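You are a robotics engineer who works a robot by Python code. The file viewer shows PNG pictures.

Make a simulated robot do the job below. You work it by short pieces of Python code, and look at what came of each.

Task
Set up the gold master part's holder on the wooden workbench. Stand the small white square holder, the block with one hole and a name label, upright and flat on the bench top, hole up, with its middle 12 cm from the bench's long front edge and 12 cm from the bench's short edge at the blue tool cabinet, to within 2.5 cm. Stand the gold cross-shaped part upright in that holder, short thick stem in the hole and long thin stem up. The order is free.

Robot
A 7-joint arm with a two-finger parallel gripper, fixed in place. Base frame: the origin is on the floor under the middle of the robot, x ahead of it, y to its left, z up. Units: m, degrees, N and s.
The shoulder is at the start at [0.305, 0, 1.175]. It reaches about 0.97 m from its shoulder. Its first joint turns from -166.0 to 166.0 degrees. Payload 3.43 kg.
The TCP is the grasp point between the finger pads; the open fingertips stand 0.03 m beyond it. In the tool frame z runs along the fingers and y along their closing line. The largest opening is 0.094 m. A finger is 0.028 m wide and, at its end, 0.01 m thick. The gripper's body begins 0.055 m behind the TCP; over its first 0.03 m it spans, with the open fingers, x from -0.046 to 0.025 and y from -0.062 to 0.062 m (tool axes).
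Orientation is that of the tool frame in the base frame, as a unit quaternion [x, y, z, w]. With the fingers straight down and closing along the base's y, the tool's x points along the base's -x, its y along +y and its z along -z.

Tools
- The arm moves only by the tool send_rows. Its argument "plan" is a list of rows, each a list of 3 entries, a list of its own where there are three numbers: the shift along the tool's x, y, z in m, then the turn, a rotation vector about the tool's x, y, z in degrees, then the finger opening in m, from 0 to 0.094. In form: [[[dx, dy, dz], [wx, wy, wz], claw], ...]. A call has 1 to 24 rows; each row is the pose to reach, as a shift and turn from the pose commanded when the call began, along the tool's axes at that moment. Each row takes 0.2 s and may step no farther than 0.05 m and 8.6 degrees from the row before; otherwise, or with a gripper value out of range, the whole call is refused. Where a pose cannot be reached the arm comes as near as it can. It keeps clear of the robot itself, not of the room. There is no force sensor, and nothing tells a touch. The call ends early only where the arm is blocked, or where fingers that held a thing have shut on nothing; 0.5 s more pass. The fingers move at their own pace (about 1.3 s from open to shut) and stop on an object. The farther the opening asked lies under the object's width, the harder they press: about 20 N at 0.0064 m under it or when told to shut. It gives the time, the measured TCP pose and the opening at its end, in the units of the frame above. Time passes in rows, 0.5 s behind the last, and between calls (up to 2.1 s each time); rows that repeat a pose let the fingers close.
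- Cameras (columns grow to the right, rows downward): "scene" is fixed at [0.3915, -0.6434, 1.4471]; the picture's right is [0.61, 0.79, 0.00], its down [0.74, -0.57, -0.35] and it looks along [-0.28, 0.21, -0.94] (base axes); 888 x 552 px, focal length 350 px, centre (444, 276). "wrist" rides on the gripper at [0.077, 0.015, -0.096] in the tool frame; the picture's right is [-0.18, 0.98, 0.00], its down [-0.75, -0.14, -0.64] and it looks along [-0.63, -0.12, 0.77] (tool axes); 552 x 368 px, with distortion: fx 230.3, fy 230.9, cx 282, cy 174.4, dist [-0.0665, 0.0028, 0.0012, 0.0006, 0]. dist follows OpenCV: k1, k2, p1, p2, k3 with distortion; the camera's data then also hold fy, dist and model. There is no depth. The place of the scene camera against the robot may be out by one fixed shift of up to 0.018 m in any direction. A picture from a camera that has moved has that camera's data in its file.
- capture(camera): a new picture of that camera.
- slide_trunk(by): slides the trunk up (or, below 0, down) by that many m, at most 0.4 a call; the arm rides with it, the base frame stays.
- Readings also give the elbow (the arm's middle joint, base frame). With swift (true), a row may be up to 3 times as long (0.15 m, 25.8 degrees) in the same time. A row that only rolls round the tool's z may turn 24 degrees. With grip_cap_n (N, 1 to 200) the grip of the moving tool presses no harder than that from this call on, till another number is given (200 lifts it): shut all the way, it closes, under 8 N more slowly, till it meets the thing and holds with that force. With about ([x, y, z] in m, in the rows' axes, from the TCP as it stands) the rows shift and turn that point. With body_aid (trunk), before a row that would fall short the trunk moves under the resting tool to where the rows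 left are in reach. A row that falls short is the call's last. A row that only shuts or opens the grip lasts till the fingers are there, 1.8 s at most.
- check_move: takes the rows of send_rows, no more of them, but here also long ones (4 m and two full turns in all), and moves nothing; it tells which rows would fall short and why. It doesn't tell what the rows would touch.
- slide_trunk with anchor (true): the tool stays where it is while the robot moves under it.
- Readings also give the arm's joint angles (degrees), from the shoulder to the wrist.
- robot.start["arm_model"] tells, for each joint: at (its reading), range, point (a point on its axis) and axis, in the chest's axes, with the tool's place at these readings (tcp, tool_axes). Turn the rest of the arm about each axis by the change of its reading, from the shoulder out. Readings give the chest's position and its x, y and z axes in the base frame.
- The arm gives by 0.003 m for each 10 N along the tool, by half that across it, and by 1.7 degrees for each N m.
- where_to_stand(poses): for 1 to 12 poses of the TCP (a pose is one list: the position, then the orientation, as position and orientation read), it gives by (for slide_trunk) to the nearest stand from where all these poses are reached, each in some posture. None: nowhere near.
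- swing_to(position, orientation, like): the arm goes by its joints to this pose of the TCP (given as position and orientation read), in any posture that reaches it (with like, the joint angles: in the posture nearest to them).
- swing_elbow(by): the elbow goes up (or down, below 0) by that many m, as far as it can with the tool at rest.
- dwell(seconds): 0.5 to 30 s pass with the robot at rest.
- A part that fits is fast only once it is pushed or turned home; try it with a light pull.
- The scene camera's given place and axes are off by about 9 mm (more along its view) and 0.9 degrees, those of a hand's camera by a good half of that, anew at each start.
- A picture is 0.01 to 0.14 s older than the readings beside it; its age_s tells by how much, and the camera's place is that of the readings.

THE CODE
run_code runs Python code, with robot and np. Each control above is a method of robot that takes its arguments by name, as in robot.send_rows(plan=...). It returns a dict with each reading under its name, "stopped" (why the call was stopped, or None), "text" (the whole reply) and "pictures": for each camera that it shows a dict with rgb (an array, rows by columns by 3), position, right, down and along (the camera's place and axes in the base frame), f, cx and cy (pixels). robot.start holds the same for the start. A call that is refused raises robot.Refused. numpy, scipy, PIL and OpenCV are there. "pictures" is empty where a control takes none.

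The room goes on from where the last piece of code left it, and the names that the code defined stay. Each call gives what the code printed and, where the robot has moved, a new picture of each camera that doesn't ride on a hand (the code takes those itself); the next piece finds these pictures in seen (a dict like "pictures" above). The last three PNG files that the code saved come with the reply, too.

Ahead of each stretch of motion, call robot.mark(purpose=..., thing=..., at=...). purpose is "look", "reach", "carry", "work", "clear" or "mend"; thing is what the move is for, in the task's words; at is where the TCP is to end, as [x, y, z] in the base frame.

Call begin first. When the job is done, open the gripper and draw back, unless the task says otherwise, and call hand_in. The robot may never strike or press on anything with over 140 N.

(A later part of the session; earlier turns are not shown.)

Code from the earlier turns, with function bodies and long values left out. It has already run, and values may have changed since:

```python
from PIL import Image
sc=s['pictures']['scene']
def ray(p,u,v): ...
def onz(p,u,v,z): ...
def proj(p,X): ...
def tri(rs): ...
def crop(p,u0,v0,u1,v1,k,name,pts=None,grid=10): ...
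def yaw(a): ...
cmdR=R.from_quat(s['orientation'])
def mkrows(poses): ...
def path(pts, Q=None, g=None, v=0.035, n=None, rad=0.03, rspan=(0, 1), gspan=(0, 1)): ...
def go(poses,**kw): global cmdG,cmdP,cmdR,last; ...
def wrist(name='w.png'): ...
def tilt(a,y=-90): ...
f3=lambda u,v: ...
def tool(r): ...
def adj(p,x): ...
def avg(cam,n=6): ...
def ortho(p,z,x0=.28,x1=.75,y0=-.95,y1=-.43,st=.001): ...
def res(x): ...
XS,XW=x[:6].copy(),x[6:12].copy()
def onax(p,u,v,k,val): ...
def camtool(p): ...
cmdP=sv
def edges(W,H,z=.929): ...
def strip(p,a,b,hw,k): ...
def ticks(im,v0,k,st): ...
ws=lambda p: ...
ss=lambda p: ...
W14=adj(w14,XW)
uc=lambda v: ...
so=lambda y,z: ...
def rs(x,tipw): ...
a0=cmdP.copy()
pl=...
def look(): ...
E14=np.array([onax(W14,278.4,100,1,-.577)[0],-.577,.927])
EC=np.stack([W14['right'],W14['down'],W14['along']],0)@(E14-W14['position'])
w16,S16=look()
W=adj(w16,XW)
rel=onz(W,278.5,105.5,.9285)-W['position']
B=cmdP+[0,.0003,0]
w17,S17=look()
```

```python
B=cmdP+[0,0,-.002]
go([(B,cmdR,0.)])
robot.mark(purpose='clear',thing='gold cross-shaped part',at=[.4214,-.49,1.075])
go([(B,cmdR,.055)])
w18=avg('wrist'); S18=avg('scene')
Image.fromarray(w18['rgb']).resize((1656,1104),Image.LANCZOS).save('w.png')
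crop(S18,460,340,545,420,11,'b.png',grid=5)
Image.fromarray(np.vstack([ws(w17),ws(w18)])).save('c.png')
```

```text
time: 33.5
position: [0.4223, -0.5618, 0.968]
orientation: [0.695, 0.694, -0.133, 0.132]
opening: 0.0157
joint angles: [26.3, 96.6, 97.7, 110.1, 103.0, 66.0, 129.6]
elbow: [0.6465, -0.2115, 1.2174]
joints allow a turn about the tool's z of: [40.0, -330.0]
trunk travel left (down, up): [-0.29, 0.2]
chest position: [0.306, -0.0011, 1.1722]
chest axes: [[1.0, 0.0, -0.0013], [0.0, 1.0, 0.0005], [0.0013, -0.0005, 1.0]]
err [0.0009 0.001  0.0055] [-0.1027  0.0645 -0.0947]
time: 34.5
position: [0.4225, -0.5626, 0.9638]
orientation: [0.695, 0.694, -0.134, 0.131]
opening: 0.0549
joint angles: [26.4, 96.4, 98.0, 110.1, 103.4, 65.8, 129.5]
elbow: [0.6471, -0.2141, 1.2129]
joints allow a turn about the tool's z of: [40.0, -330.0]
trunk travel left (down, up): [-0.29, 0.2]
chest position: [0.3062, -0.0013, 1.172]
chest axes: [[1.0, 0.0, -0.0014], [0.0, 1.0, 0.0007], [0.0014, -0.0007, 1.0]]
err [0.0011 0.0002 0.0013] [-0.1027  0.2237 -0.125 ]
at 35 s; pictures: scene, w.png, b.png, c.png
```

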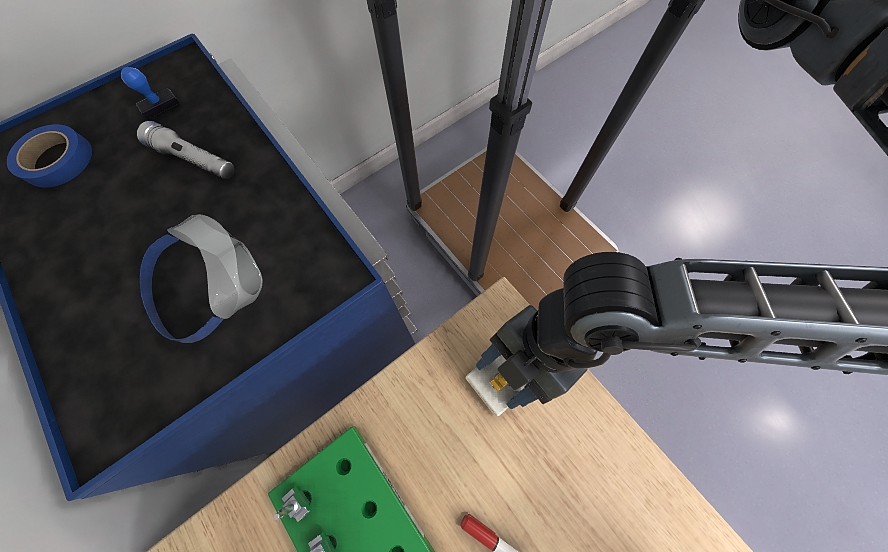

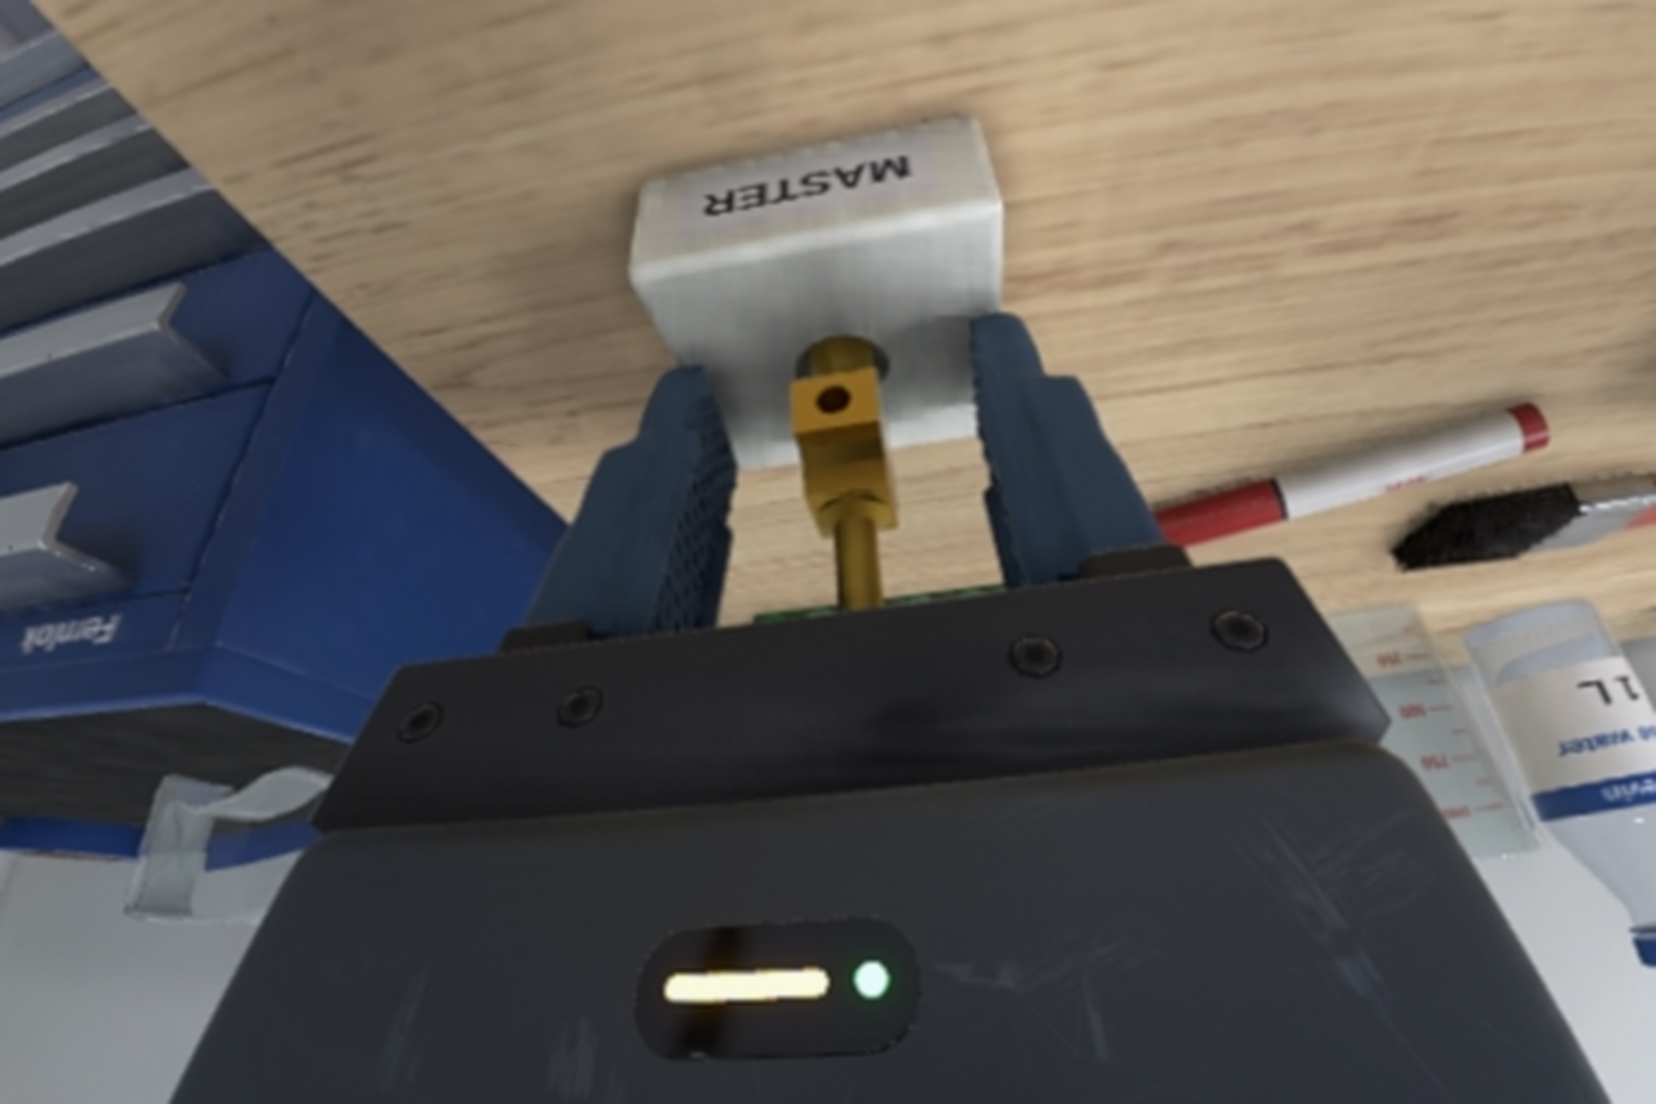

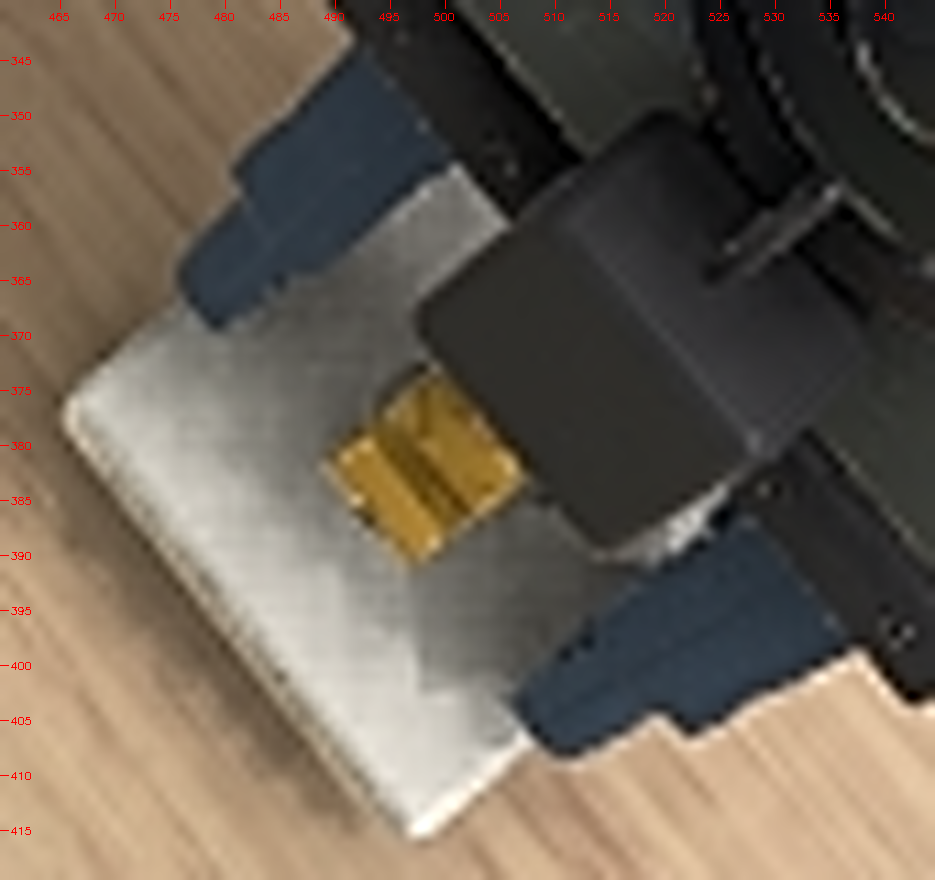

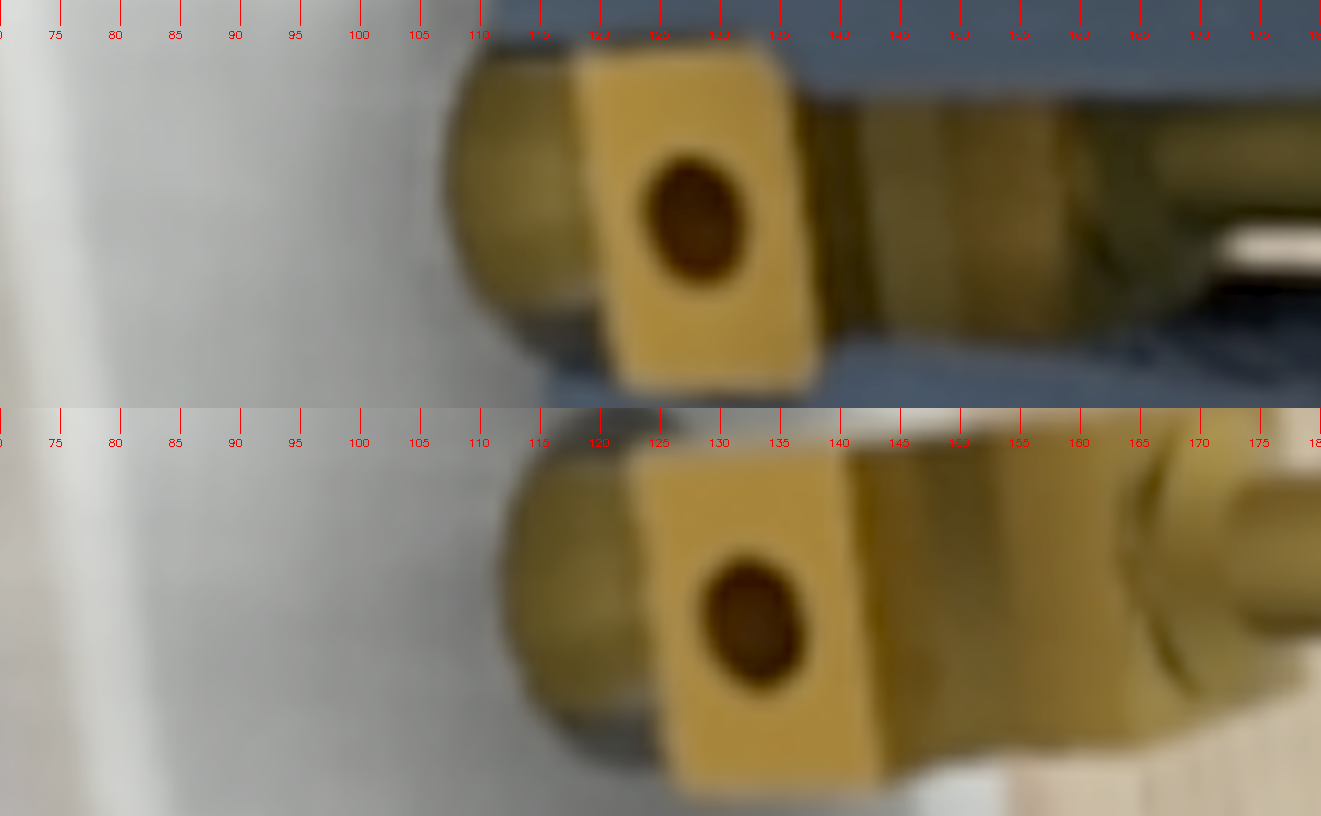

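```python
pl=path([cmdP+[0,.018,.06],[.4214,-.49,1.075]],v=.03)
ck=robot.check_move(plan=mkrows(pl))['text']; print(ck); assert 'every row' in ck
go(pl)
w19=avg('wrist'); S19=avg('scene')
Image.fromarray(w19['rgb']).resize((1656,1104),Image.LANCZOS).save('w.png')
SS=adj(S19,XS); W=adj(w19,XW)
Hs=onz(SS,499.4,379.5,.929); print('holder from corner',Hs-onz(SS,503,277,.899))
axis=np.array([[Hs[0],Hs[1],z] for z in (.929,1.007)])
crop(S19,460,340,545,420,11,'b.png',proj(SS,axis),grid=5)
Image.fromarray(np.abs(S19['rgb'].astype(int)-sc['rgb']).clip(0,85).astype(np.uint8)*3).save('c.png')
```

```text
every row is in reach
time: 36.4
position: [0.4209, -0.4897, 1.0775]
orientation: [0.695, 0.694, -0.134, 0.132]
opening: 0.0549
joint angles: [17.0, 106.1, 85.6, 121.8, 91.0, 71.3, 127.9]
elbow: [0.6657, -0.1455, 1.2892]
joints allow a turn about the tool's z of: [40.0, -300.0]
trunk travel left (down, up): [-0.29, 0.2]
chest position: [0.3062, -0.0011, 1.1721]
chest axes: [[1.0, 0.0, -0.0014], [0.0, 1.0, 0.0005], [0.0014, -0.0005, 1.0]]
err [-0.0005  0.0003  0.0025] [-0.1823  0.1441 -0.1098]
holder from corner [ 0.1198 -0.1194  0.03  ]
at 36 s; pictures: scene, w.png, b.png, c.png
```

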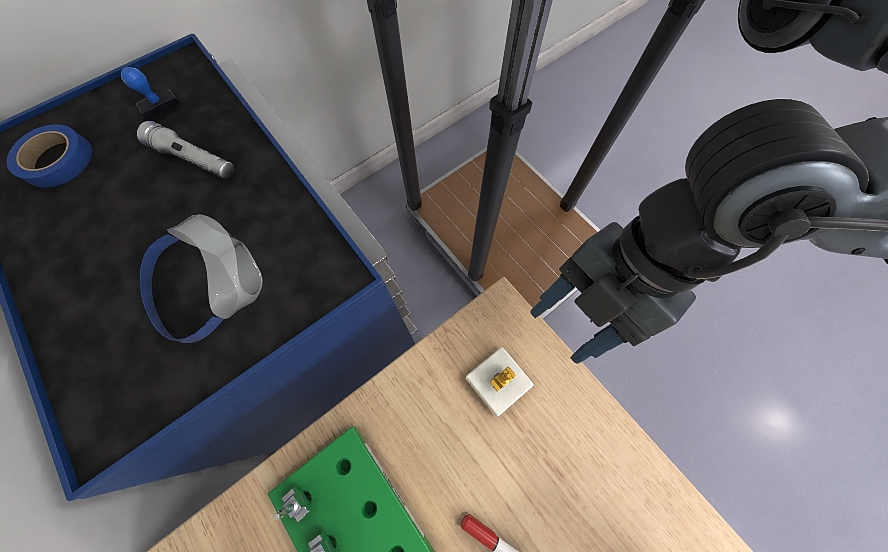

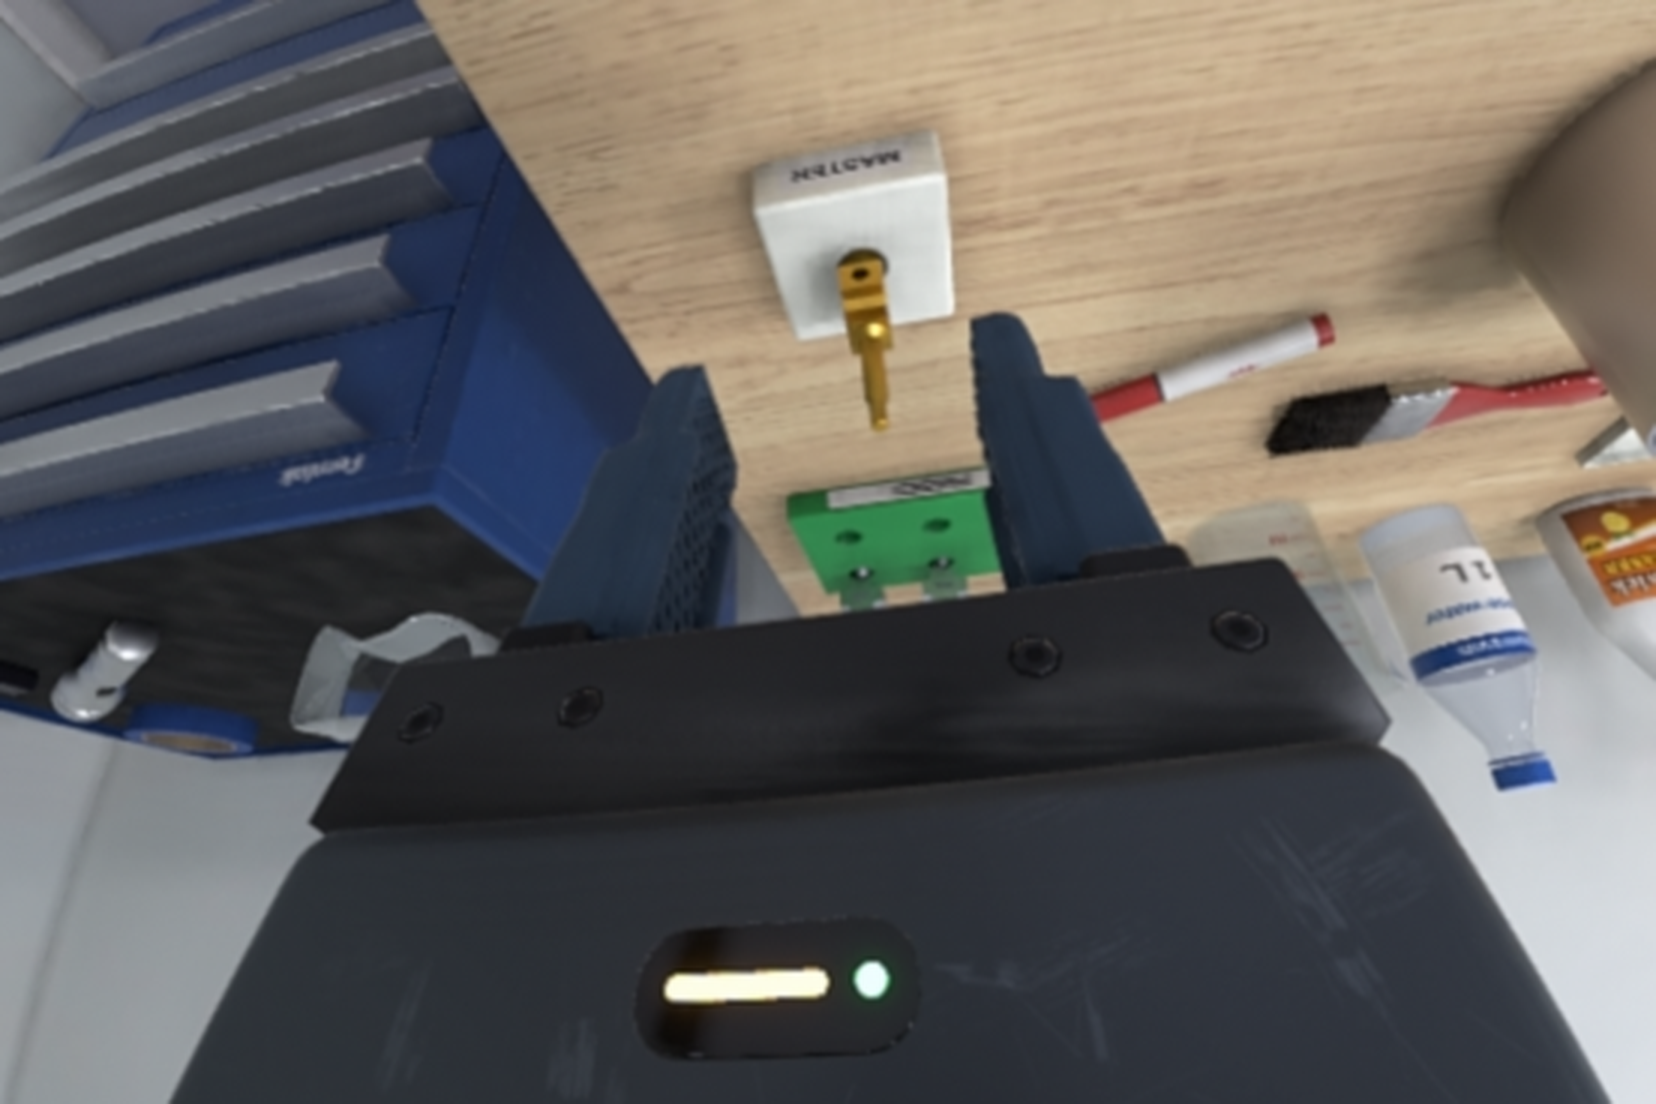

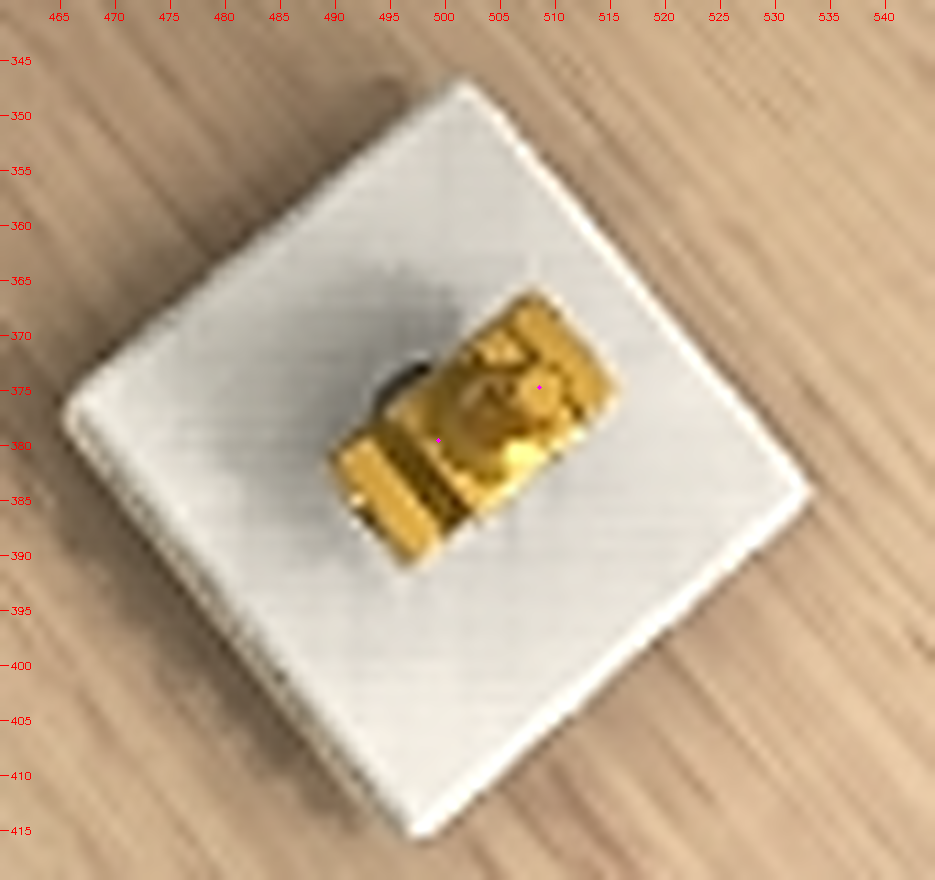

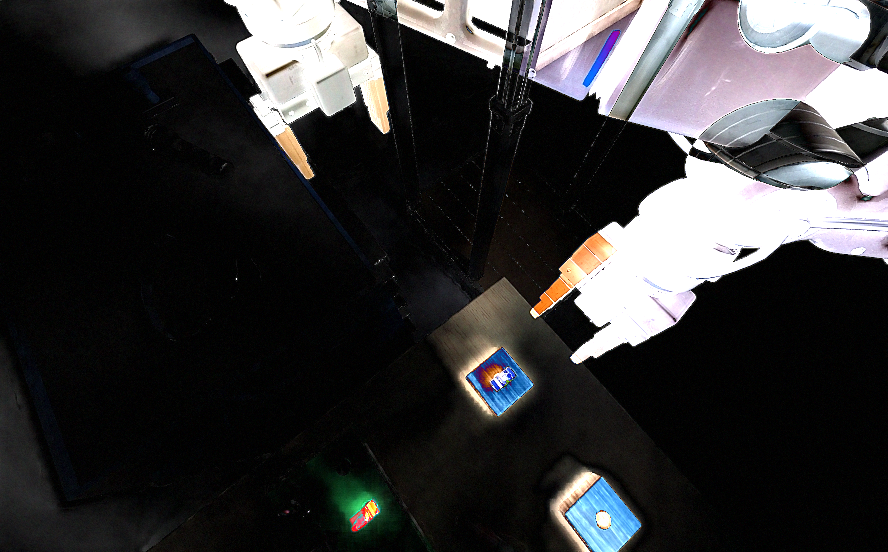

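Request:
hand_in()

```text
Handed in.
```

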